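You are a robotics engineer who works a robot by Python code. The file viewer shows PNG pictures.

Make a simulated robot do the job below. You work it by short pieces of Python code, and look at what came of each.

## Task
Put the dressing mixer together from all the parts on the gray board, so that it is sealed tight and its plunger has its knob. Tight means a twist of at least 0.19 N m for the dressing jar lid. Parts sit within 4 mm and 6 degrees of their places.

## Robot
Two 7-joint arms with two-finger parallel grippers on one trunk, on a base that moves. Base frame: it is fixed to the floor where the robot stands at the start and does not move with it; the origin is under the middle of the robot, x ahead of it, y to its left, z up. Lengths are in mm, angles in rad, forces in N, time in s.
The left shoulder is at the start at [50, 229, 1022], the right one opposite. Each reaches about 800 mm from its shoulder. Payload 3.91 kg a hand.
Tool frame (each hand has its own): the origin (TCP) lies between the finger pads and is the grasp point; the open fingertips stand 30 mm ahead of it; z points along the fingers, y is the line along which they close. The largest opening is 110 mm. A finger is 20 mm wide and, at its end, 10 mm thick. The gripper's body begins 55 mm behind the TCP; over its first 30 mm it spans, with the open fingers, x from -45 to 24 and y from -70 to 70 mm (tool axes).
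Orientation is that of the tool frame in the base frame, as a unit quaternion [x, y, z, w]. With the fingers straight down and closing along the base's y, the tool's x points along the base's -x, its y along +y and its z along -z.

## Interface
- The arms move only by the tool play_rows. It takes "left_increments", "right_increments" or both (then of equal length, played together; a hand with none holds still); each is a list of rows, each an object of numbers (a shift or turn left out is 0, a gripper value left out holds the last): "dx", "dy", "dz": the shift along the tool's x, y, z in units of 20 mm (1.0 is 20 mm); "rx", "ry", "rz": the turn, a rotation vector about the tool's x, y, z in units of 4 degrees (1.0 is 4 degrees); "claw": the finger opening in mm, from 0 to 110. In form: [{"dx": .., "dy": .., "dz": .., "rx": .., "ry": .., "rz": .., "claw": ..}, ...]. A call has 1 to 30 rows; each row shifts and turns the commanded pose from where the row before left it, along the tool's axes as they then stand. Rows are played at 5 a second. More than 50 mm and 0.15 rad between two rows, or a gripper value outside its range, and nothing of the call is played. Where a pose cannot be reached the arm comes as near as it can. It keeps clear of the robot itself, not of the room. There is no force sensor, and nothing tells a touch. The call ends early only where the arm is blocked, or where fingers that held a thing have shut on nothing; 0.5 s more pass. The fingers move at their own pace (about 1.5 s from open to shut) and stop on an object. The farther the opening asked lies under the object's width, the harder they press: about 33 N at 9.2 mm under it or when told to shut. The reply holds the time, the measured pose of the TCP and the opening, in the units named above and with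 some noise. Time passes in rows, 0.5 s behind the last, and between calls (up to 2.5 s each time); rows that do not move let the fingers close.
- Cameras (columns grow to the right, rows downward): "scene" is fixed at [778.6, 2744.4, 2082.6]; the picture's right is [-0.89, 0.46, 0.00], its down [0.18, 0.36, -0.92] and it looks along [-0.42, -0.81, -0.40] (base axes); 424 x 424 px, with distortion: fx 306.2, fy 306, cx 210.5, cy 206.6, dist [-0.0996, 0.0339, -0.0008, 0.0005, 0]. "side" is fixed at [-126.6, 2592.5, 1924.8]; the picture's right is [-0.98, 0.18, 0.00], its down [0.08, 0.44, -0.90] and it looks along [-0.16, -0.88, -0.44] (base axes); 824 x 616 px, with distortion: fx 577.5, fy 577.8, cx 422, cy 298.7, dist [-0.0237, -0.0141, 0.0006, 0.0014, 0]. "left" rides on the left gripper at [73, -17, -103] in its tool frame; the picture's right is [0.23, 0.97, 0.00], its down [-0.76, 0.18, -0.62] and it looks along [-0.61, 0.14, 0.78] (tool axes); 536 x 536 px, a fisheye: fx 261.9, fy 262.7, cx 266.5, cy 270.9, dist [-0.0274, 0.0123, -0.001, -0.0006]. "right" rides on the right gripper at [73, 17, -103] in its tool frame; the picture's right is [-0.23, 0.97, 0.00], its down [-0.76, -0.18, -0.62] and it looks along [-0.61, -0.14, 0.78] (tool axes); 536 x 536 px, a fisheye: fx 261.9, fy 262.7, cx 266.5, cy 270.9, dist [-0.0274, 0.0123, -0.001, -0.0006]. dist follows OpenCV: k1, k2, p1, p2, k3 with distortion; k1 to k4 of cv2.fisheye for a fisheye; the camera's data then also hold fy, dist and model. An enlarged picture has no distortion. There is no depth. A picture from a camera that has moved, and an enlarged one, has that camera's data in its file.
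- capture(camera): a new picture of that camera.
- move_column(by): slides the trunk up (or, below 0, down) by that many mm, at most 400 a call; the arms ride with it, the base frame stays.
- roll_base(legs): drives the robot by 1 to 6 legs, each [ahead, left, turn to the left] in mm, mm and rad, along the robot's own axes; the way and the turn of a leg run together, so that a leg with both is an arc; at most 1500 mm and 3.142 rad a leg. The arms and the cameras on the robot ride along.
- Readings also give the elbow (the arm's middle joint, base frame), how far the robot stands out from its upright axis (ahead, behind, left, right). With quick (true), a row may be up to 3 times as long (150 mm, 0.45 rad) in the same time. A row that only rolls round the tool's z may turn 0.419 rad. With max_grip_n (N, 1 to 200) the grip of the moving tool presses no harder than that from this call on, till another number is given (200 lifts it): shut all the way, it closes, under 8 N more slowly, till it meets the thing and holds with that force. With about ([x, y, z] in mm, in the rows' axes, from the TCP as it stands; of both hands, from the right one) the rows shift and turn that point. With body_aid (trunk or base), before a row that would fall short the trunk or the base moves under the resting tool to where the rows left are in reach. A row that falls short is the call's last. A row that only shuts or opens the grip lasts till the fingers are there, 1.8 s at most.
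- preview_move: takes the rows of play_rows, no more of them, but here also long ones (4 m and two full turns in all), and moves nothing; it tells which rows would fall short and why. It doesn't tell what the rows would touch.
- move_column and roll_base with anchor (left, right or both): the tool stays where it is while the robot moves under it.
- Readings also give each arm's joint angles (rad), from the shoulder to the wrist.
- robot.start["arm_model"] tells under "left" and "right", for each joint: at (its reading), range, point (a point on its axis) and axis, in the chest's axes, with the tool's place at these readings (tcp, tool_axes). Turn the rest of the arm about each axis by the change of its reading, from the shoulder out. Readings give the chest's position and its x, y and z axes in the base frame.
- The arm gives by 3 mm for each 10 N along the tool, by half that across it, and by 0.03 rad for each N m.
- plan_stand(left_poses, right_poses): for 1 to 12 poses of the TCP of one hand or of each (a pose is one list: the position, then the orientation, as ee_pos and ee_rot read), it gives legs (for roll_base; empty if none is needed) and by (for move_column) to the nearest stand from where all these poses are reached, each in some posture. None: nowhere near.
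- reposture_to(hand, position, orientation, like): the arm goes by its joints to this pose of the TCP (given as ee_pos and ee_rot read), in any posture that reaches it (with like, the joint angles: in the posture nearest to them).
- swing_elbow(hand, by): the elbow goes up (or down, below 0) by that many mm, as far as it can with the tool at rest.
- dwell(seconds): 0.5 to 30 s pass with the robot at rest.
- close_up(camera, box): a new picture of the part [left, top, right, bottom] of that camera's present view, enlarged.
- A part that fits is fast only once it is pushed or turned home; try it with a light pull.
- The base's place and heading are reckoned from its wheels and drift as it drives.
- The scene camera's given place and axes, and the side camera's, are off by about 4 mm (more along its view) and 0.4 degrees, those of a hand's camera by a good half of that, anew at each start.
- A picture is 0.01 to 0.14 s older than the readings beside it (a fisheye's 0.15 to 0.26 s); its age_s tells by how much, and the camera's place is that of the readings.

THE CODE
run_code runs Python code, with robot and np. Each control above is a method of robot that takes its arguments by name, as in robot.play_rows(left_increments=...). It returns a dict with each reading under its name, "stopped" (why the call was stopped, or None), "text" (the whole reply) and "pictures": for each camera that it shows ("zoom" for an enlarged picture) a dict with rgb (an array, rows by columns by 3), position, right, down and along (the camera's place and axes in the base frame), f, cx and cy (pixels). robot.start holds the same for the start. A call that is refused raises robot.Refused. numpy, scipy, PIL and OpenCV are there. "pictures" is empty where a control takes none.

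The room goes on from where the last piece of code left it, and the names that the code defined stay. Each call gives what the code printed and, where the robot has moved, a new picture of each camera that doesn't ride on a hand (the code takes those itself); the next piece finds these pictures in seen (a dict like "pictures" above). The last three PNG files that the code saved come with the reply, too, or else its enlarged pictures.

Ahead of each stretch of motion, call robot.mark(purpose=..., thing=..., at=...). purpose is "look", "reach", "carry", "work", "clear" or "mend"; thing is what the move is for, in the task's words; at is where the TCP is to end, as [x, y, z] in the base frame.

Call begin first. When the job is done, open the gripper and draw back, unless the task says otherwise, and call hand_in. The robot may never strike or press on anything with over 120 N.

Request:
begin()

```text
The code runs in /workdir/runs/start0.
time_s: 0.0
left_ee_pos: [400.1, 216.9, 1190.8]
left_ee_rot: [0.0, 1.0, -0.001, -0.001]
left_grip_width: 109.8
left_joint angles: [2.567, 0.611, -1.901, 1.349, 2.311, -2.011, 0.771]
left_elbow: [200.4, 392.2, 1244.2]
right_ee_pos: [322.5, -144.0, 1193.0]
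right_ee_rot: [0.0, 1.0, 0.0, 0.0]
right_grip_width: 110.2
right_joint angles: [2.524, 0.583, -1.609, 1.571, -0.721, 2.011, -1.969]
right_elbow: [206.6, -383.2, 1239.6]
trunk travel left (down, up): [-242.0, 261.0]
robot x, y, heading: [0.6, 1.2, 0.001]
stands out: [449.0, 295.0, 462.0, 445.0]
chest position: [-0.4, 0.0, 1022.9]
chest axes: [[1.0, 0.0, 0.0], [0.0, 1.0, 0.0], [0.0, 0.0, 1.0]]
at 0 s; pictures: scene, side
```

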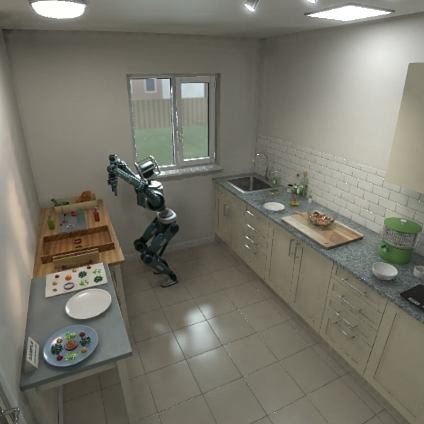

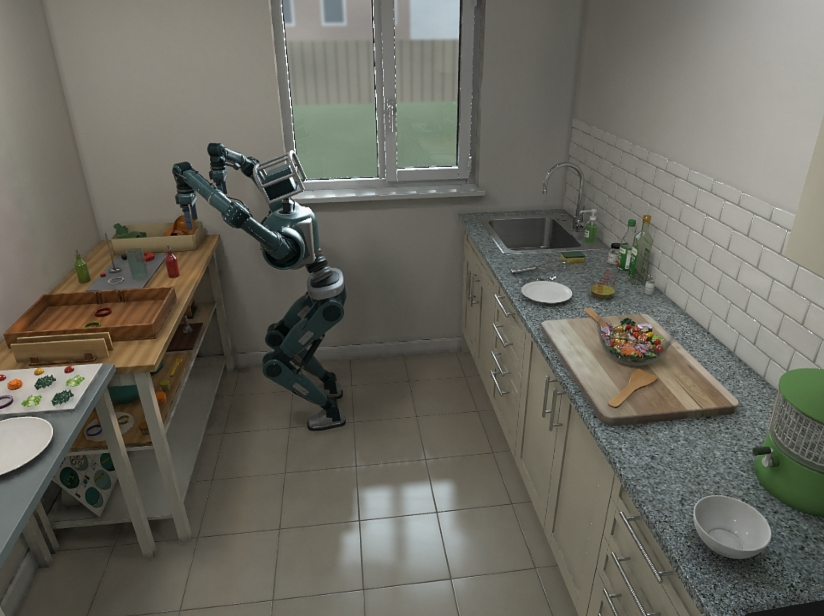

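```python
from PIL import Image
import cv2
print(robot.start.keys())
print(robot.start['arm_model'])
def save(p,name):
    Image.fromarray(p['rgb']).save(name)
r=robot.close_up(camera='side',box=[60,210,220,330]); print(r['text']); 
p=r['pictures']['zoom']; print({k:v for k,v in p.items() if k!='rgb'}, p['rgb'].shape); save(p,'a.png'); side0=p
r=robot.capture(camera='left'); L0=r['pictures']['left']; save(L0,'b.png')
print({k:v for k,v in L0.items() if k!='rgb'})
r=robot.capture(camera='right'); R0=r['pictures']['right']; save(R0,'c.png')
```

```text
dict_keys(['stopped', 'text', 'time_s', 'left_ee_pos', 'left_ee_rot', 'left_grip_width', 'left_joint angles', 'left_elbow', 'right_ee_pos', 'right_ee_rot', 'right_grip_width', 'right_joint angles', 'right_elbow', 'trunk travel left (down, up)', 'robot x, y, heading', 'stands out', 'chest position', 'chest axes', 'pictures', 'arm_model'])
{'left': {'at': [2.56773, 0.61087, -1.90014, 1.34879, 2.31082, -2.0101, 0.77091], 'range': [[-1.15192, 2.96706], [-0.40143, 2.56563], [-2.56563, 2.56563], [0.03491, 2.51327], [-2.86234, 2.86234], [-2.00713, 2.00713], [-3.00197, 3.00197]], 'point': [[50.0, 164.6, 0.0], [50.0, 229.0, 0.0], [91.4, 282.3, 64.0], [199.2, 391.3, 218.9], [267.8, 345.5, 271.8], [400.5, 217.0, 358.5], [400.4, 216.9, 303.5]], 'axis': [[0.0, -1.0, 0.0], [-0.8398, 0.0, 0.5429], [-0.4447, -0.5736, -0.6879], [0.6939, 0.265, -0.6695], [-0.6503, 0.6298, -0.4248], [-0.6962, -0.7179, 0.0016], [0.0015, 0.0008, 1.0]], 'slides': [False, False, False, False, False, False, False], 'tcp': [400.2, 216.8, 168.5], 'tool_axes': [[-1.0, -0.0008, 0.0015], [-0.0008, 1.0, -0.0008], [-0.0015, -0.0008, -1.0]]}, 'right': {'at': [2.52287, 0.58277, -1.60937, 1.57132, -0.72012, 2.00992, -1.96803], 'range': [[-1.15192, 2.96706], [-0.40143, 2.56563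], [-2.56563, 2.56563], [0.03491, 2.51327], [-2.86234, 2.86234], [-2.00713, 2.00713], [-3.00197, 3.00197]], 'point': [[50.0, -164.6, 0.0], [50.0, -229.0, 0.0], [95.0, -280.2, 63.3], [207.1, -382.9, 219.4], [250.4, -313.8, 273.8], [321.9, -143.5, 360.6], [321.9, -143.5, 305.6]], 'axis': [[0.0, -1.0, 0.0], [0.8146, 0.0, -0.58], [0.4843, -0.5503, 0.6802], [-0.8017, 0.0323, 0.5969], [0.3502, 0.8346, 0.4252], [-0.9221, 0.3869, -0.0001], [0.0001, 0.0, -1.0]], 'slides': [False, False, False, False, False, False, False], 'tcp': [321.9, -143.5, 170.6], 'tool_axes': [[-1.0, 0.0, -0.0001], [0.0, 1.0, 0.0], [0.0001, 0.0, -1.0]]}}
5.00 times; it has an f, cx and cy of its own
{'position': array([-126.6, 2592.5, 1924.8]), 'right': array([-0.9835,  0.1808,  0.    ]), 'down': array([ 0.08  ,  0.4351, -0.8968]), 'along': array([-0.1621, -0.8821, -0.4424]), 'f': 2886.2, 'cx': 1838.2, 'cy': 452.9, 'age_s': 0.102} (613, 824, 3)
{'position': array([ 326.9,  200.3, 1292.6]), 'right': array([-0.2278,  0.9737, -0.001 ]), 'down': array([0.7618, 0.1788, 0.6226]), 'along': array([ 0.6064,  0.1411, -0.7825]), 'f': 261.9, 'cx': 266.5, 'cy': 270.9, 'fy': 262.7, 'dist': array([-0.0274,  0.0123, -0.001 , -0.0006]), 'model': 'fisheye', 'age_s': 0.179}
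at 0 s; pictures: a.png, b.png, c.png
```

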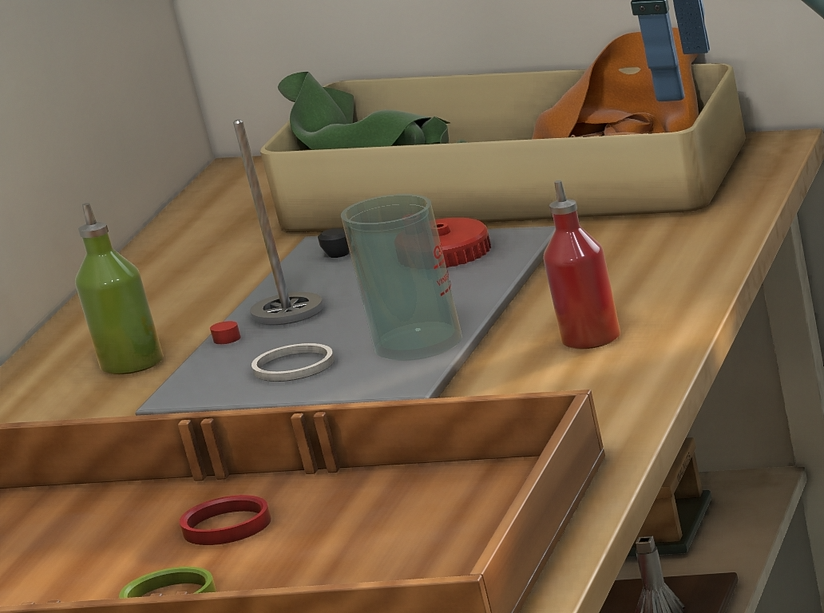

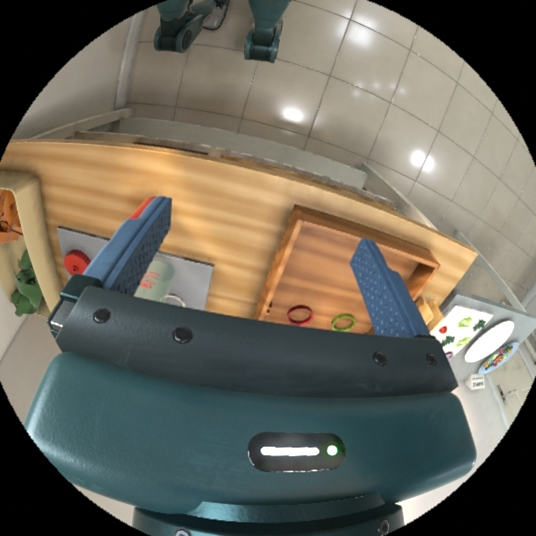

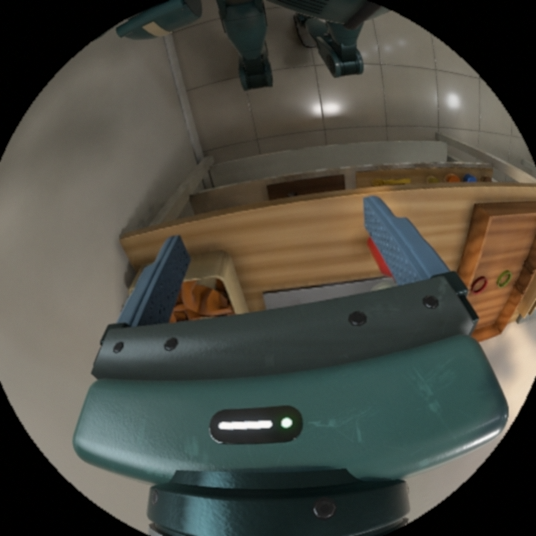

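```python
def zoom(cam,box,name=None):
    r=robot.close_up(camera=cam,box=box); p=r['pictures']['zoom']
    if name: save(p,name)
    return p
def up(p,name,k=2,box=None):
    im=p['rgb']
    if box: im=im[box[1]:box[3],box[0]:box[2]]
    im=cv2.resize(im,None,fx=k,fy=k,interpolation=cv2.INTER_CUBIC)
    Image.fromarray(im).save(name)
s1=zoom('side',[80,225,180,300],'a.png'); print({k:v for k,v in s1.items() if k!='rgb'}, s1['rgb'].shape)
c1=zoom('scene',[42,185,112,255]); print({k:v for k,v in c1.items() if k!='rgb'}, c1['rgb'].shape); up(c1,'b.png',2)
l1=zoom('left',[40,190,230,350]); up(l1,'c.png',2)
```

```text
{'position': array([-126.6, 2592.5, 1924.8]), 'right': array([-0.9835,  0.1808,  0.    ]), 'down': array([ 0.08  ,  0.4351, -0.8968]), 'along': array([-0.1621, -0.8821, -0.4424]), 'f': 4613.7, 'cx': 2769.9, 'cy': 600.0, 'age_s': 0.102} (613, 824, 3)
{'position': array([ 778.6, 2744.4, 2082.6]), 'right': array([-0.8883,  0.4592,  0.    ]), 'down': array([ 0.1842,  0.3564, -0.916 ]), 'along': array([-0.4206, -0.8137, -0.4012]), 'f': 1744.9, 'cx': 991.6, 'cy': 132.4, 'age_s': 0.126} (424, 424, 3)
at 0 s; pictures: a.png, b.png, c.png
```

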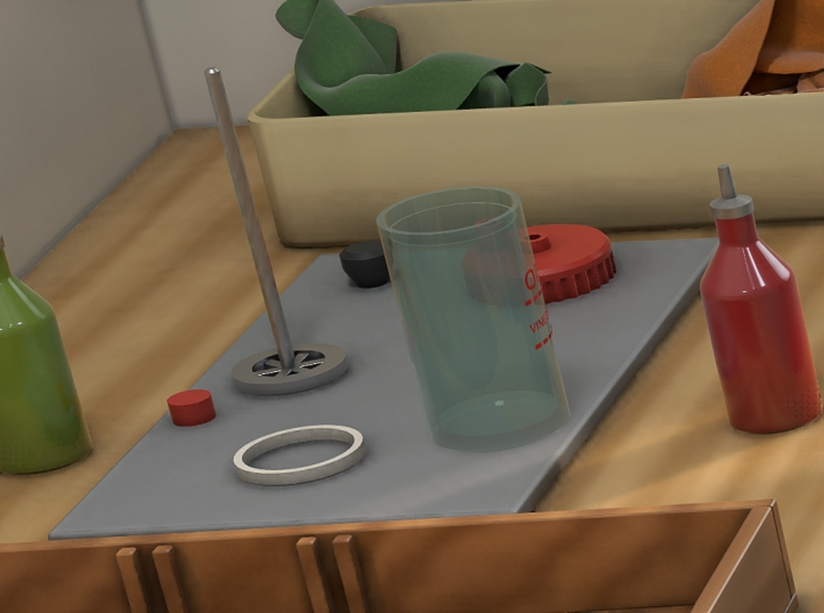

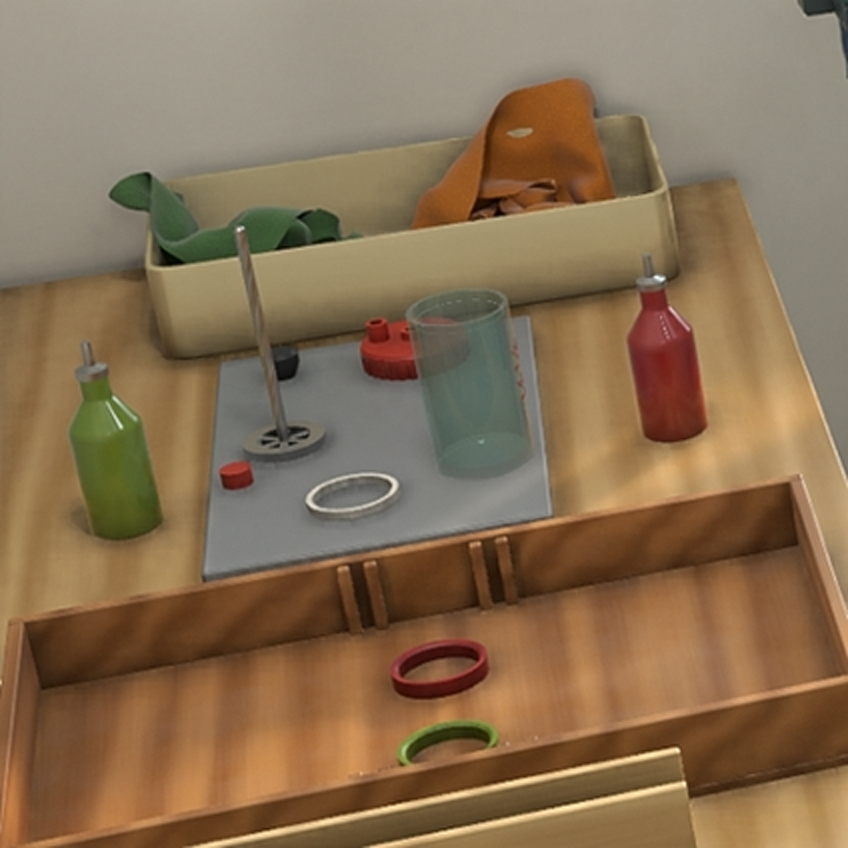

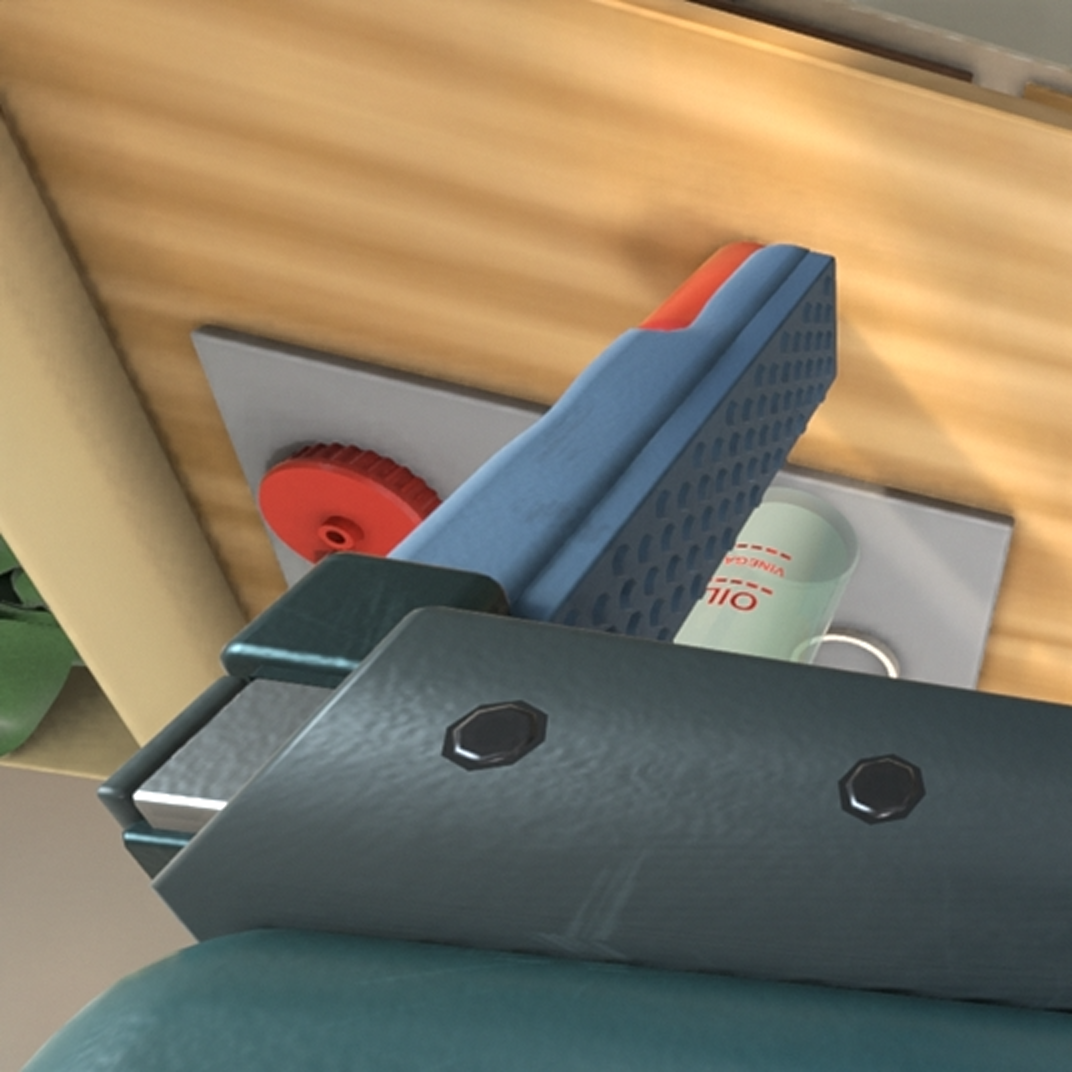

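```python
from scipy.spatial.transform import Rotation as Rot
from scipy.optimize import least_squares
np.set_printoptions(precision=2,suppress=True,linewidth=150)
def camR(p): return np.array([p['right'],p['down'],p['along']],float)
def ray(p,uv):
    uv=np.asarray(uv,float)
    x=(uv[0]-p['cx'])/p['f']; y=(uv[1]-p['cy'])/p.get('fy',p['f'])
    if p.get('dist') is not None:
        K=np.array([[p['f'],0,p['cx']],[0,p.get('fy',p['f']),p['cy']],[0,0,1]])
        if p.get('model')=='fisheye':
            x,y=cv2.fisheye.undistortPoints(uv.reshape(1,1,2),K,np.array(p['dist'],float)).ravel()
        else:
            x,y=cv2.undistortPoints(uv.reshape(1,1,2),K,np.array(p['dist'],float)).ravel()
    d=camR(p).T@np.array([x,y,1.]); return np.array(p['position'],float),d/np.linalg.norm(d)
def proj(p,P):
    P=np.atleast_2d(np.asarray(P,float)); c=(P-p['position'])@camR(p).T
    fy=p.get('fy',p['f'])
    if p.get('dist') is not None and p.get('model')=='fisheye':
        r=np.hypot(c[:,0],c[:,1]); th=np.arctan2(r,c[:,2]); k=p['dist']
        td=th*(1+k[0]*th**2+k[1]*th**4+k[2]*th**6+k[3]*th**8); s=td/np.maximum(r,1e-9)
        return np.c_[p['f']*c[:,0]*s+p['cx'],fy*c[:,1]*s+p['cy']]
    if p.get('dist') is not None:
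        K=np.array([[p['f'],0,p['cx']],[0,fy,p['cy']],[0,0,1]])
        return cv2.projectPoints(c,np.zeros(3),np.zeros(3),K,np.array(p['dist'],float))[0].reshape(-1,2)
    return np.c_[p['f']*c[:,0]/c[:,2]+p['cx'],fy*c[:,1]/c[:,2]+p['cy']]
def onz(p,uv,z):
    o,d=ray(p,uv); return o+d*(z-o[2])/d[2]
def tri(*obs):
    A=np.zeros((3,3)); b=np.zeros(3); rs=[ray(p,uv) for p,uv in obs]
    for o,d in rs:
        M=np.eye(3)-np.outer(d,d); A+=M; b+=M@o
    X=np.linalg.solve(A,b)
    return X,[round(float(np.linalg.norm(np.cross(X-o,d))),1) for o,d in rs]
# board corners
print('corner near-right',tri((s1,(718,238)),(c1,(528/2,317/2)),(l1,(192/2,333/2))))
print('corner near-left',tri((s1,(517,513)),(c1,(551/2,515/2)),(l1,(1014/2,525/2))))
print('lid centre boss',tri((s1,(535,237)),(l1,(338/2,537/2))))
print('rod top',tri((s1,(212,70)),(c1,(240/2,229/2))))
print('far-left',tri((s1,(50,538)),(c1,(204/2,578/2))))
print('far-right',tri((s1,(321,255)),(c1,(220/2,362/2))))
s2=zoom('side',[98,228,164,277+15]); save(s2,'a.png'); print(s2['f'],s2['rgb'].shape)
c2=zoom('scene',[56,200,92,236]); up(c2,'b.png',2); print(c2['f'])
```

```text
corner near-right (array([ 639.38, -232.67,  861.65]), [8.4, 13.4, 6.8])
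corner near-left (array([664.76, 169.66, 863.64]), [9.4, 10.8, 6.3])
lid centre boss (array([ 722.04, -166.22,  905.73]), [3.5, 3.5])
rod top (array([ 834.11,  -53.01, 1045.36]), [9.3, 9.3])
far-left (array([902.48, 142.27, 854.52]), [9.3, 9.3])
far-right (array([ 873.99, -257.55,  856.16]), [9.6, 9.6])
5463.5 (613, 824, 3)
3387.7
at 0 s; pictures: a.png, b.png
```

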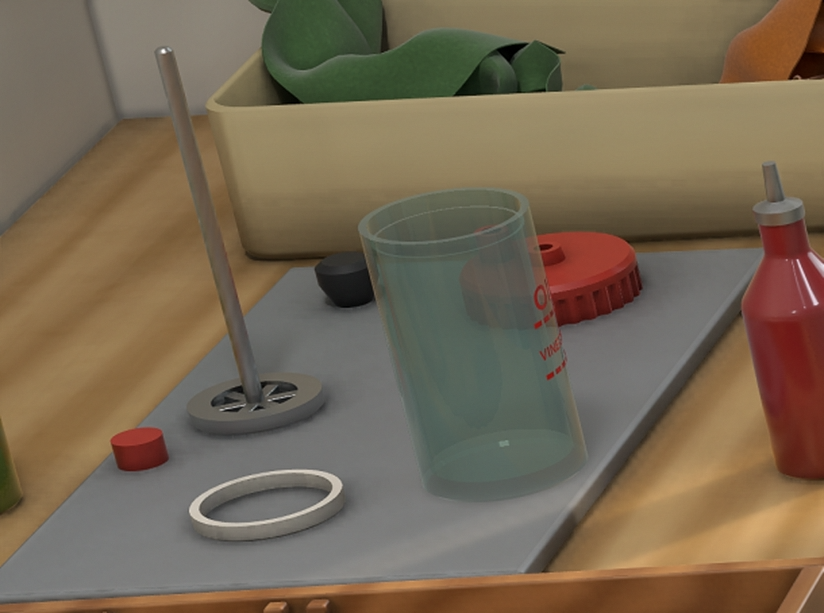

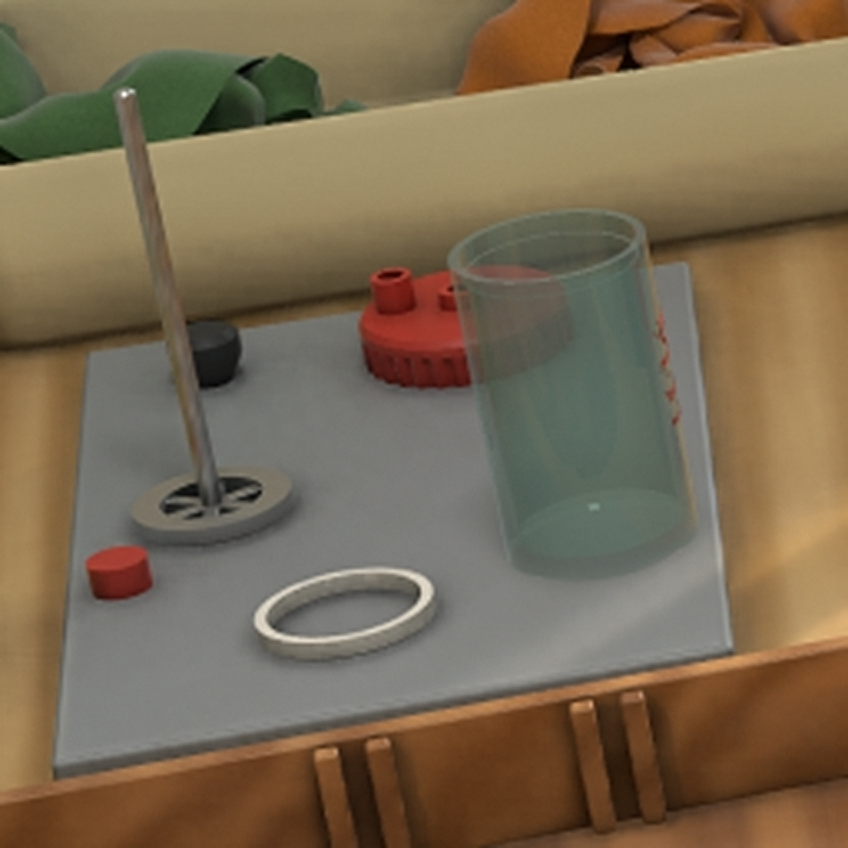

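```python
def width(p,a,b,z):
    A=onz(p,a,z);B=onz(p,b,z); C=(A+B)/2
    o,da=ray(p,a); o,db=ray(p,b)
    return C, round(float(np.arccos(da@db)*np.linalg.norm(C-o)),1)
ZB=862
print('corner',onz(s1,(718,238),ZB),onz(s1,(517,513),ZB),onz(s1,(50,538),ZB),onz(s1,(321,255),ZB))
print('cornerc',onz(c1,(264,158.5),ZB),onz(c1,(275.5,257.5),ZB),onz(c1,(102,289),ZB),onz(c1,(110,181),ZB))
print('cornerl',onz(l1,(96,166.5),ZB),onz(l1,(507,262.5),ZB))
print('ring top outer',width(s2,(190,512),(344,486),ZB+8), 'inner',width(s2,(201,510),(333,488),ZB+8))
print('disc',width(s2,(188,410),(325,387),ZB+8))
print('cap',width(s2,(111,440),(163,432),ZB+14))
print('knob',width(s2,(315,272),(378,265),ZB+18))
print('jar bottom',width(s2,(423,481),(589,455),ZB))
print('jar top',width(s2,(358,230),(527,203),ZB+125))
print('lid',width(s2,(461,273),(636,251),ZB+24))
def height(p,uv,xy):
    o,d=ray(p,uv); t=((np.array(xy)-o[:2])@d[:2])/(d[:2]@d[:2]); return o+d*t
print(height(s2,(442.5,216.5),width(s2,(423,481),(589,455),ZB)[0][:2]))
print(height(s2,(164,48),width(s2,(188,410),(325,387),ZB+8)[0][:2]))
print('red bottle',onz(side0,(591,335),ZB-8),'green',onz(side0,(130,360),ZB-8))
print(height(side0,(559,182),onz(side0,(591,335),ZB-8)[:2]),height(side0,(86,204),onz(side0,(130,360),ZB-8)[:2]))
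print('table front edge',onz(side0,(820,130),ZB-8),onz(side0,(600,612),ZB-8))
print('drawer',onz(side0,(603,455),ZB-8),height(side0,(590,392),onz(side0,(603,455),ZB-8)[:2]))
print('tub',onz(side0,(700,210),ZB-8),onz(side0,(285,232),ZB-8),height(side0,(695,132),onz(side0,(700,210),ZB-8)[:2]))
print('wall',onz(side0,(215,158),ZB-8),onz(side0,(0,362),ZB-8))
```

```text
corner [ 641.93 -254.64  862.  ] [664.32 148.15 862.  ] [902.31 136.37 862.  ] [ 875.63 -269.09  862.  ]
cornerc [ 639.05 -197.06  862.  ] [666.6  191.15 862.  ] [901.85 179.45 862.  ] [ 873.96 -218.42  862.  ]
cornerl [ 647.07 -239.19  862.  ] [674.13 169.11 862.  ]
ring top outer (array([797.38,  56.96, 870.  ]), 64.8) inner (array([797.42,  56.98, 870.  ]), 55.5)
disc (array([836.95, -70.69, 870.  ]), 60.1)
cap (array([874.39, -17.56, 876.  ]), 22.0)
knob (array([ 831.8 , -215.91,  880.  ]), 28.8)
jar bottom (array([702.74,  20.05, 862.  ]), 72.3)
jar top (array([707.35,  10.51, 987.  ]), 72.3)
lid (array([ 727.65, -190.66,  886.  ]), 81.2)
[704.33  20.56 990.62]
[ 837.79  -70.38 1050.13]
red bottle [558.55  11.59 854.  ] green [954.24  -4.94 854.  ]
[ 558.57   11.6  1003.09] [ 953.67   -5.18 1003.56]
table front edge [ 424.07 -520.84  854.  ] [448.69 555.38 854.  ]
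drawer [499.04 274.34 854.  ] [498.82 274.28 912.17]
tub [ 512.56 -296.67  854.  ] [ 907.77 -308.8   854.  ] [ 503.95 -298.55  936.13]
wall [1042.13 -546.43  854.  ] [1067.29  -21.32  854.  ]
at 0 s; pictures: none, as the robot has not moved
```

```python
sb=zoom('side',[100,120,400,450],'a.png')
print(sb['rgb'].shape)
D=[0,1,0,0]
r=robot.plan_stand(right_poses=[[875,-10,892]+D,[837,-60,1035]+D,[837,-60,1185]+D,[797,65,892]+D,[832,-210,892]+D,[727,-185,895]+D,[705,28,1185]+D,[705,28,1020]+D])
print(r)
```

```text
(613, 824, 3)
{'stopped': None, 'text': 'legs: [[150.0, 0.0, 0.0], [0.0, 0.0, 1.047]]\nby: 100.0', 'legs': [[150.0, 0.0, 0.0], [0.0, 0.0, 1.047]], 'by': 100.0, 'pictures': {}}
at 0 s; pictures: scene, side, a.png
```

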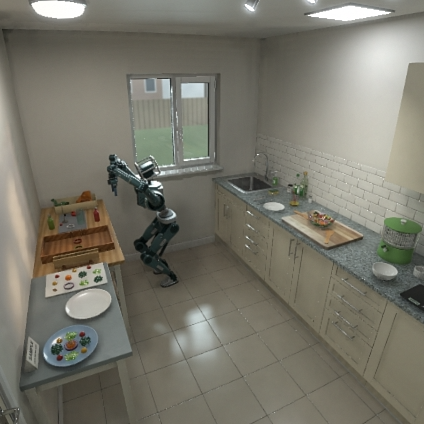

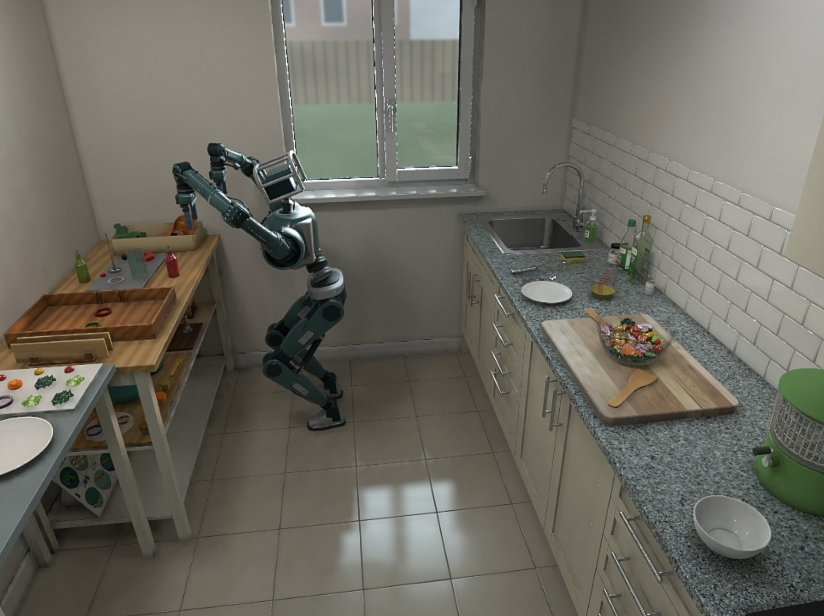

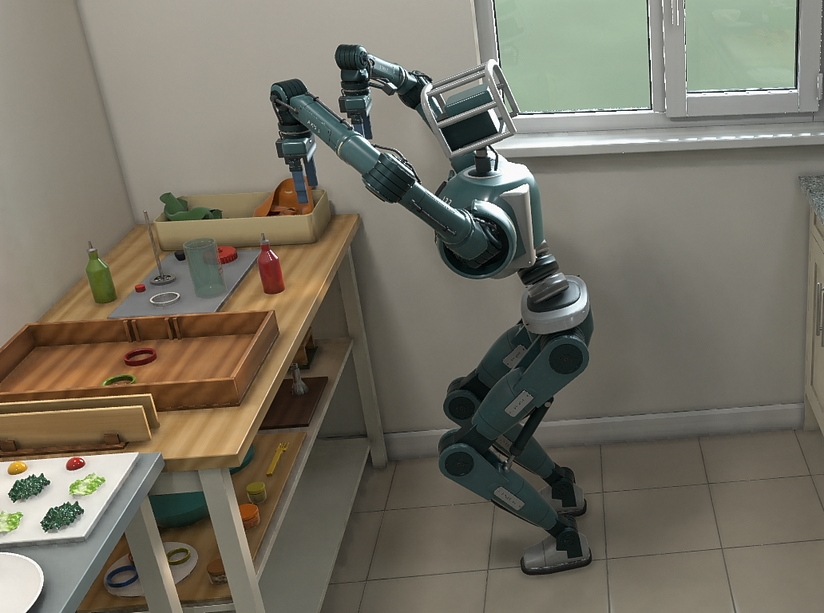

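```python
def ony(p,uv,y):
    o,d=ray(p,uv); return o+d*(y-o[1])/d[1]
print('kneeL',ony(sb,(439,462),130),'kneeR',ony(sb,(443,405),-110),'toe',onz(sb,(521,565),10),'chest',ony(sb,(436,215),80),'head',ony(sb,(421,92),80))
print('kneeL tri',tri((L0,(262,61)),(R0,(347,76))),'kneeR',tri((L0,(172,50)),(R0,(257,89))))
print('leg foot',onz(sb,(386,467),0), 'shelf', ony(sb,(368,440),-480),ony(sb,(351,338),-480))
AM=robot.start['arm_model']
def fk(h,q,chest=(0,0,1022),yaw=0,full=False):
    m=AM[h]; R=np.eye(3); t=np.zeros(3); pts=[]
    for i in range(7):
        p=np.array(m['point'][i]); a=np.array(m['axis'][i]); a=a/np.linalg.norm(a)
        pts.append(R@p+t)
        Ri=Rot.from_rotvec(a*(q[i]-m['at'][i])).as_matrix()
        t=R@(p-Ri@p)+t; R=R@Ri
    C=Rot.from_euler('z',yaw).as_matrix()
    P=C@(R@np.array(m['tcp'])+t)+chest; RR=C@R@np.array(m['tool_axes']).T
    if full: return P,RR,np.array([C@p+chest for p in pts])
    return P,RR
def ik(h,P,R,chest,q0,yaw=0,w=2.0):
    rg=np.array(AM[h]['range']); q0=np.clip(q0,rg[:,0]+1e-3,rg[:,1]-1e-3)
    def f(q):
        p,r=fk(h,q,chest,yaw)
        return np.r_[p-P,300*Rot.from_matrix(R.T@r).as_rotvec(),w*(q-q0)]
    s=least_squares(f,q0,bounds=(rg[:,0],rg[:,1]))
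    return s.x,np.linalg.norm(s.fun[:6])
def Rdown(yawdeg=0): return Rot.from_euler('z',yawdeg,degrees=True).as_matrix()@np.diag([-1.,1,-1])
m=AM['right']; pt=np.array(m['point']); print(np.linalg.norm(pt[3]-pt[1]),np.linalg.norm(pt[5]-pt[3]),np.linalg.norm(pt[5]-m['tcp']))
q=np.array(m['at']); q[3]=0.035; print(np.linalg.norm(fk('right',q,full=True)[2][5]-fk('right',q,full=True)[2][1]))
```

```text
kneeL [208.96 130.   378.08] kneeR [ 208.34 -110.    414.8 ] toe [ 27.36 128.56  10.  ] chest [ 139.52   80.   1046.47] head [ 137.13   80.   1344.65]
kneeL tri (array([212.84, 155.41, 381.98]), [5.4, 5.4]) kneeR (array([ 210.14, -148.27,  387.43]), [6.8, 6.8])
leg foot [ 459.4  -472.82    0.  ] shelf [ 501.63 -480.    103.89] [ 498.12 -480.    471.09]
310.647678246595 300.713883949511 190.00000000000003
610.6549503699837
at 0 s; pictures: none, as the robot has not moved
```

```python
def Rside(a,phi):
    a=np.radians(a);phi=np.radians(phi)
    z=np.array([np.cos(a)*np.cos(phi),np.sin(a)*np.cos(phi),-np.sin(phi)])
    x=np.array([np.cos(a)*np.sin(phi),np.sin(a)*np.sin(phi),np.cos(phi)])
    return np.c_[x,np.cross(z,x),z]
poses={'rodhi':(837,-60,1185),'rod':(837,-60,1035),'jarhi':(705,28,1185),'ring':(797,65,892),'jar':(705,28,1020),'lid':(727,-185,895),'cap':(875,-10,892),'knob':(832,-210,892)}
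for ch in [(290,60,1222)]:
    print(ch); q=np.array(AM['right']['at'])
    for k,P in poses.items():
        q,e=ik('right',np.array(P),Rdown(0),ch,q); pts=fk('right',q,ch,full=True)[2]
        print(k,q,round(e,1),'elbow',pts[3],round(np.linalg.norm(pts[5]-pts[1])))
    for a,phi in [(-60,20),(-70,15),(-80,15),(-70,35)]:
      for flip in (0,1):
        q=np.array(AM['left']['at']); P0,R0_=fk('left',q,ch); R1=Rside(a,phi)@(np.diag([-1.,-1,1]) if flip else np.eye(3)); rv=Rot.from_matrix(R0_.T@R1).as_rotvec()
        em=0
        for s in np.linspace(0.05,1,20):
            q,e=ik('left',P0+(np.array([703,25,925])-P0)*s,R0_@Rot.from_rotvec(rv*s).as_matrix(),ch,q); em=max(e,em)
        print(a,phi,flip,round(np.degrees(np.linalg.norm(rv))),q,round(em,1),round(e,1),fk('left',q,ch,full=True)[2][3])
```

```text
(290, 60, 1222)
rodhi [ 2.03  0.34 -1.87  1.17 -1.12  1.63 -2.37] 0.0 elbow [ 609.62 -255.21 1349.96] 531
rod [ 1.82  0.38 -1.97  1.31 -1.26  1.34 -2.3 ] 0.0 elbow [ 627.67 -266.91 1286.52] 509
jarhi [ 2.15  0.33 -1.8   1.66 -1.03  1.51 -1.9 ] 0.0 elbow [ 592.77 -250.86 1382.95] 442
ring [ 1.57  0.04 -2.08  1.16 -1.35  1.11 -2.07] 0.0 elbow [ 650.44 -162.86 1212.52] 532
jar [ 1.91  0.3  -2.    1.78 -1.3   1.19 -1.78] 0.0 elbow [ 627.04 -242.7  1315.17] 415
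lid [ 1.76  0.78 -2.29  1.8  -1.56  0.97 -2.18] 0.0 elbow [ 568.46 -377.14 1253.41] 411
cap [ 1.5   0.08 -2.04  0.82 -1.29  1.18 -2.44] 0.1 elbow [ 649.01 -175.93 1190.93] 575
knob [ 1.61  0.64 -2.12  1.28 -1.37  1.08 -2.56] 0.0 elbow [ 599.26 -340.13 1220.93] 513
-60 20 0 132 [ 1.32  0.55 -2.12  1.95  2.45  0.52  2.  ] 0.0 0.0 [ 602.41  436.68 1145.49]
-60 20 1 90 [ 0.99  0.65 -1.72  1.95 -0.33 -0.37  1.38] 0.0 0.0 [ 555.05  461.   1078.17]
-70 15 0 126 [ 0.89  0.67 -1.59  1.85  2.62  0.04  1.45] 0.0 0.0 [ 538.57  466.43 1061.97]
-70 15 1 99 [ 0.87  0.67 -1.56  1.85 -0.03 -0.04  0.95] 0.0 0.0 [ 534.94  466.43 1057.58]
-80 15 0 119 [ 0.99  0.66 -1.65  1.75  2.86 -0.19  1.24] 0.0 0.0 [ 554.25  462.32 1078.56]
-80 15 1 105 [ 1.17  0.63 -1.89  1.75  0.59  0.22  0.48] 0.0 0.0 [ 578.94  455.51 1113.83]
-70 35 0 119 [ 1.7   0.36 -2.39  1.93  2.58  0.33  2.19] 0.0 0.0 [ 634.66  384.7  1245.17]
-70 35 1 87 [ 1.33  0.58 -1.94  1.93  0.51 -0.31  0.79] 0.0 0.0 [ 600.33  443.37 1151.87]
at 0 s; pictures: none, as the robot has not moved
```

```python
ST={}
def upd(r,show=True):
    ST.update({k:v for k,v in r.items() if k not in('pictures','text')})
    if show:
        print('t',r.get('time_s'),'stopped',r['stopped'])
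        for h in('left','right'): print(' ',h,r[h+'_ee_pos'],r[h+'_ee_rot'],r[h+'_grip_width'],r[h+'_joint angles'])
    return r
robot.mark(purpose='reach',thing='plunger',at=[612,-94,1393])
r=upd(robot.move_column(by=200)); print(r['stands out'])
r=upd(robot.roll_base(legs=[[290,50,0]])); print(r['text'])
def cap(c,name=None):
    r=robot.capture(camera=c); p=r['pictures'][c]
    if name: save(p,name)
    return p
L1=cap('left','a.png');R1=cap('right','b.png')
```

```text
t 3.0 stopped None
  left [400.4, 217.5, 1390.3] [-0.001, 1.0, -0.001, -0.001] 109.8 [2.569, 0.609, -1.902, 1.346, 2.313, -2.011, 0.77]
  right [321.7, -143.3, 1392.3] [0.0, 1.0, 0.0, 0.0] 110.2 [2.524, 0.581, -1.611, 1.569, -0.719, 2.011, -1.969]
[449.0, 295.0, 462.0, 445.0]
t 9.4 stopped stopped in leg 1: the robot was blocked (the scanner: something stands in the base's way); the commanded pose is now the measured one
  left [614.0, 253.4, 1390.3] [0.0, 1.0, -0.001, -0.001] 109.8 [2.569, 0.609, -1.901, 1.344, 2.313, -2.012, 0.77]
  right [535.0, -105.6, 1392.0] [0.0, 1.0, 0.0, 0.0] 110.2 [2.524, 0.581, -1.609, 1.567, -0.719, 2.011, -1.969]
time_s: 9.4
left_ee_pos: [614.0, 253.4, 1390.3]
left_ee_rot: [0.0, 1.0, -0.001, -0.001]
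left_grip_width: 109.8
left_joint angles: [2.569, 0.609, -1.901, 1.344, 2.313, -2.012, 0.77]
left_elbow: [411.3, 426.7, 1439.7]
right_ee_pos: [535.0, -105.6, 1392.0]
right_ee_rot: [0.0, 1.0, 0.0, 0.0]
right_grip_width: 110.2
right_joint angles: [2.524, 0.581, -1.609, 1.567, -0.719, 2.011, -1.969]
right_elbow: [420.8, -346.8, 1440.3]
trunk travel left (down, up): [-441.0, 62.0]
robot x, y, heading: [215.8, 36.7, -0.003]
stands out: [449.0, 295.0, 462.0, 445.0]
chest position: [212.9, 38.0, 1222.1]
chest axes: [[1.0, -0.0011, 0.0], [0.0011, 1.0, 0.0], [0.0, 0.0, 1.0]]
stopped in leg 1: the robot was blocked (the scanner: something stands in the base's way); the commanded pose is now the measured one
at 9 s; pictures: scene, side, a.png, b.png
```

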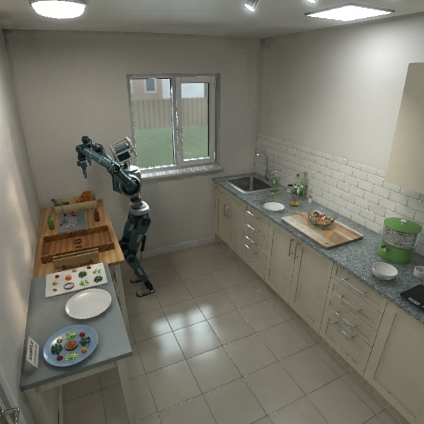

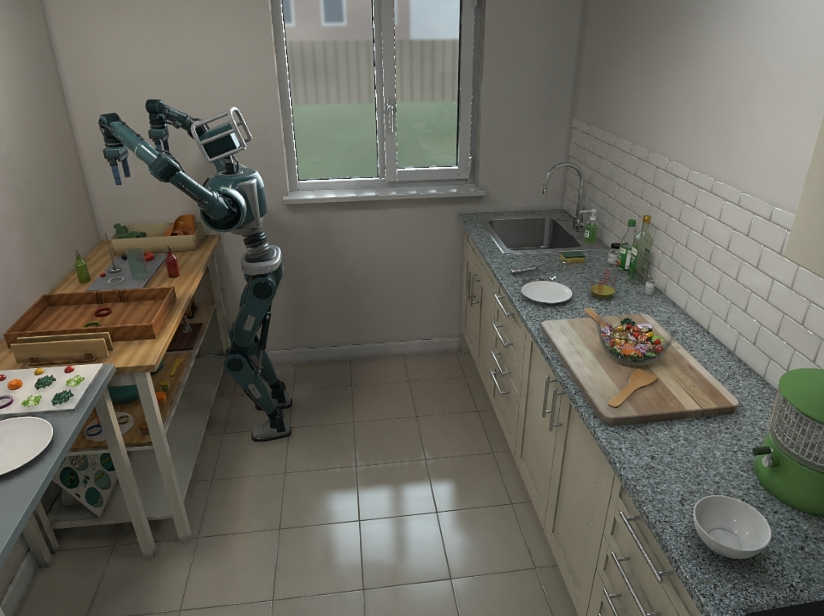

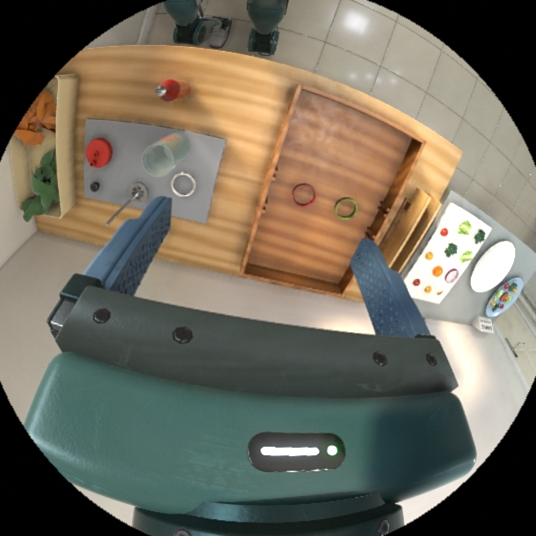

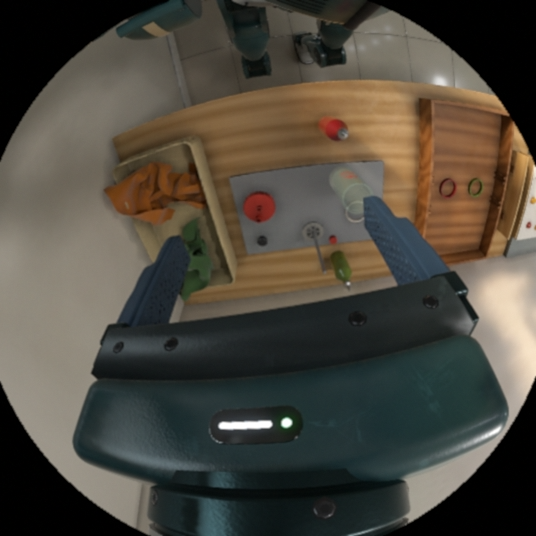

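```python
l2=zoom('left',[75,105,225,235]); up(l2,'a.png',2)
r2=zoom('right',[235,150,385,280]); up(r2,'b.png',2)
def Q(R): return list(map(float,Rot.from_matrix(R).as_quat()))
rp=[[875,-10,892]+D,[837,-60,1035]+D,[837,-60,1185]+D,[797,65,892]+D,[832,-210,892]+D,[727,-185,895]+D,[705,28,1185]+D,[705,28,1020]+D]
print(robot.plan_stand(right_poses=rp,left_poses=[[703,25,925]+Q(Rside(-60,20))])['text'])
print(robot.plan_stand(right_poses=rp)['text'])
```

```text
legs: None
by: None
legs: [[-75.0, -75.0, 0.0], [0.0, 0.0, 1.047]]
by: 0.0
at 9 s; pictures: scene, side, a.png, b.png
```

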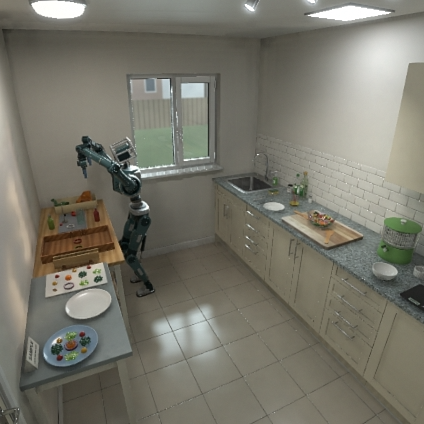

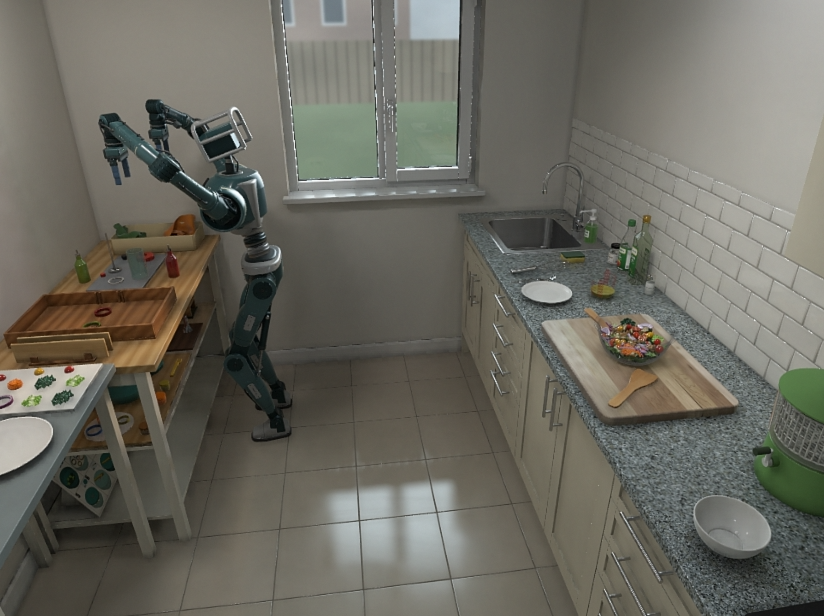

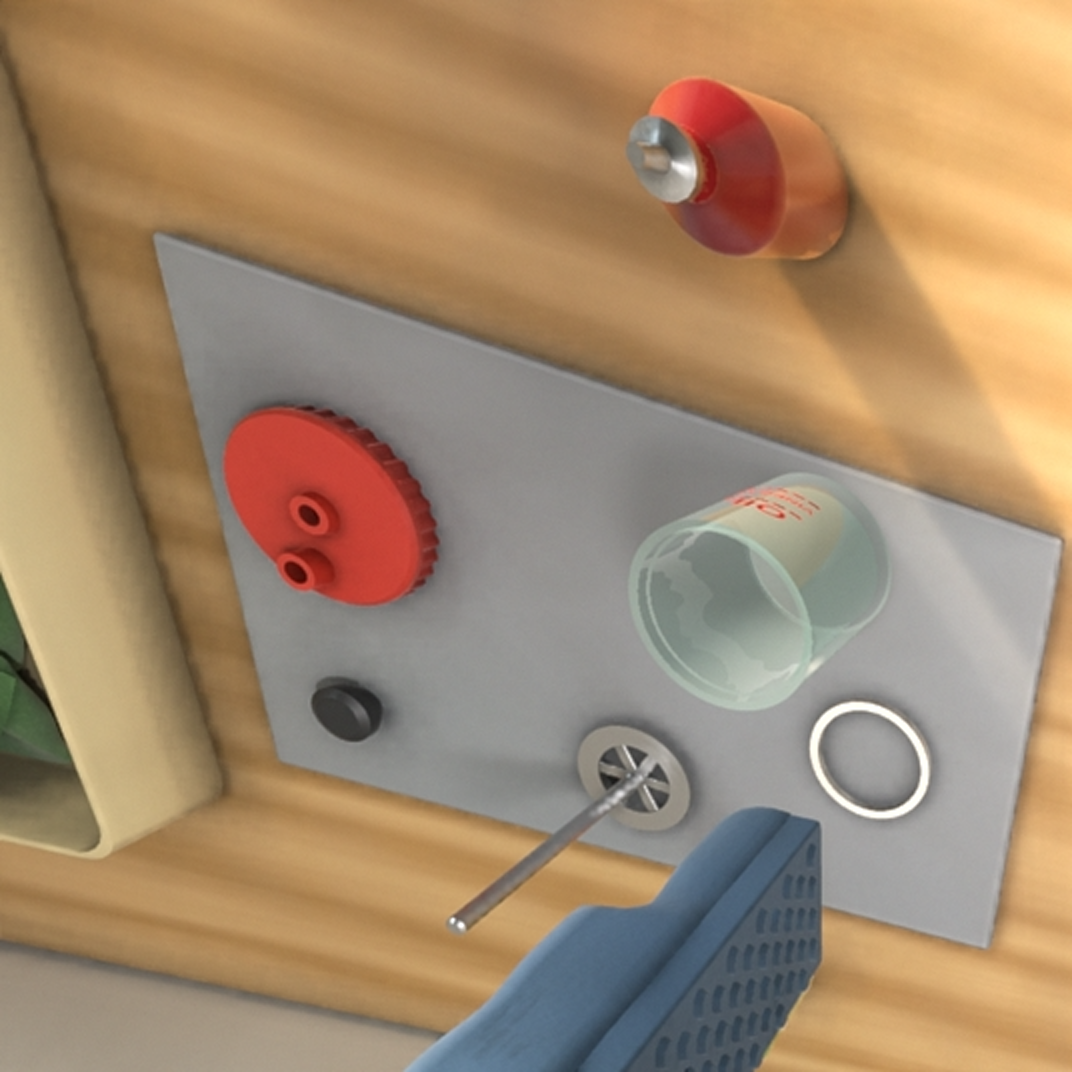

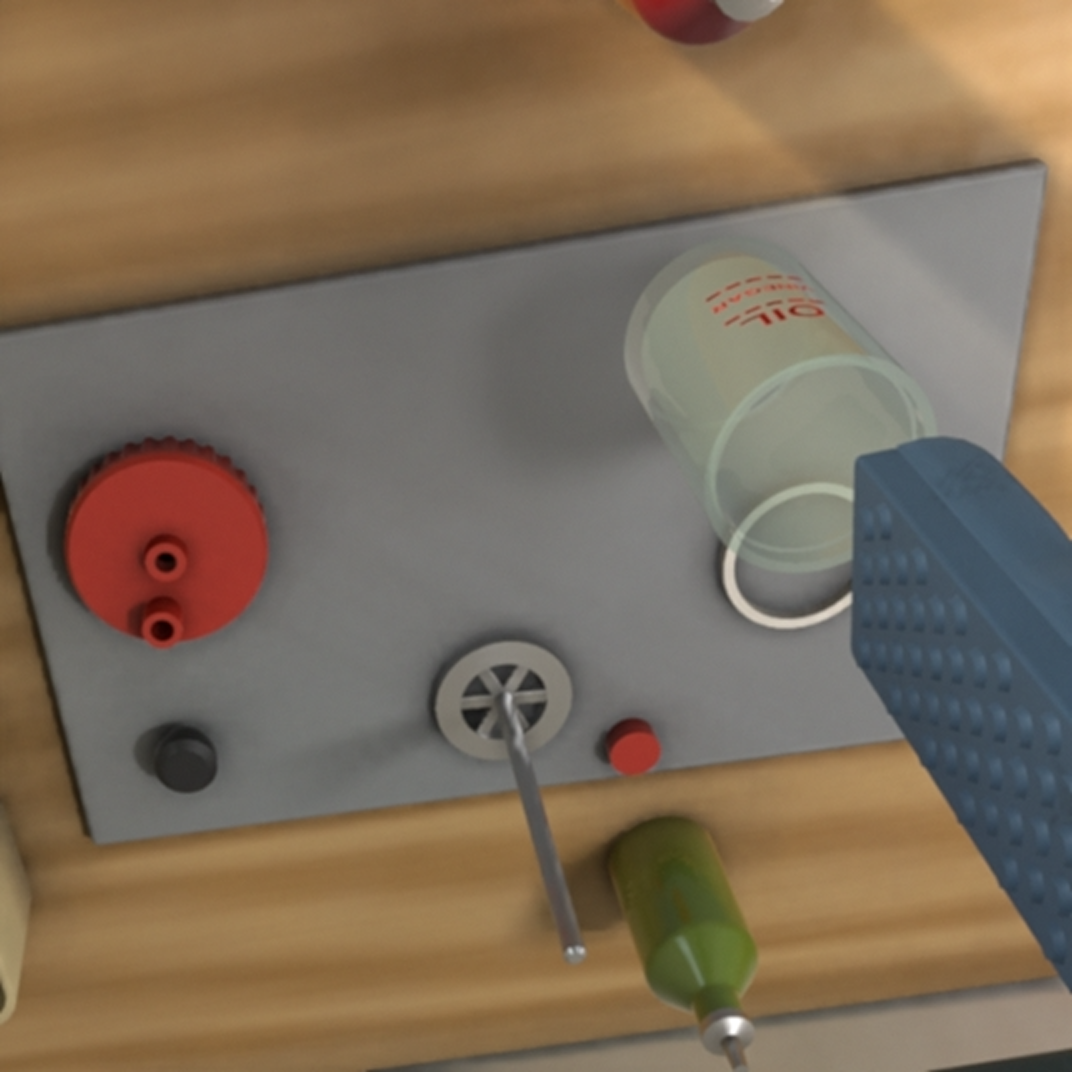

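```python
def h2(u,v,k=2): return ((u+0.5)/k-0.5,(v+0.5)/k-0.5)
for n,a,b in [('boss',(309,514),(166,561)),('spout',(295,571),(161,629)),('knob',(337,715),(186,767)),('rodtop',(456,925),(575,953)),('disc',(633,778),(503,702)),('bcorner nl',(1062,541),(1044,166)),('bcorner fr',(279,760),(94,843)),('jar rim',(722,616),(820,465))]:
    print(n,tri((l2,h2(*a)),(r2,h2(*b))))
print('ring',onz(l2,h2(868,760),870),'cap',onz(r2,h2(634,752),876))
fa=zoom('right',[150,220,220,290]); fb=zoom('right',[345,185,415,255])
Image.fromarray(np.hstack([fa['rgb'],fb['rgb']])).save('a.png')
fc=zoom('left',[125,180,195,250]); fd=zoom('left',[330,225,400,295])
Image.fromarray(np.hstack([fc['rgb'],fd['rgb']])).save('b.png')
for p in(fa,fb,fc,fd): print(p['f'],p['position'],p['along'])
r=robot.capture(camera='left'); print(r.keys())
```

```text
boss (array([ 723.65, -167.81,  910.23]), [1.0, 1.0])
spout (array([ 748.35, -175.97,  917.28]), [0.8, 0.8])
knob (array([ 821.5 , -183.95,  903.98]), [0.4, 0.4])
rodtop (array([ 830.04,  -45.79, 1061.26]), [0.1, 0.1])
disc (array([829.77, -46.03, 887.7 ]), [1.3, 1.3])
bcorner nl (array([663.85, 168.38, 873.64]), [2.6, 2.6])
bcorner fr (array([ 867.1 , -239.52,  879.19]), [0.4, 0.4])
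jar rim (array([ 695.01,   52.13, 1007.56]), [1.5, 1.5])
ring [795.92  76.12 870.  ] cap [877.36   8.6  876.  ]
1748.8 [ 462.2  -87.8 1494.2] [ 0.61 -0.14 -0.78]
1473.9 [ 462.2  -87.8 1494.2] [ 0.61 -0.14 -0.78]
1505.4 [ 540.2  236.  1493. ] [ 0.6   0.14 -0.78]
1661.0 [ 540.2  236.  1493. ] [ 0.6   0.14 -0.78]
dict_keys(['stopped', 'text', 'taken', 'pictures'])
at 9 s; pictures: a.png, b.png
```

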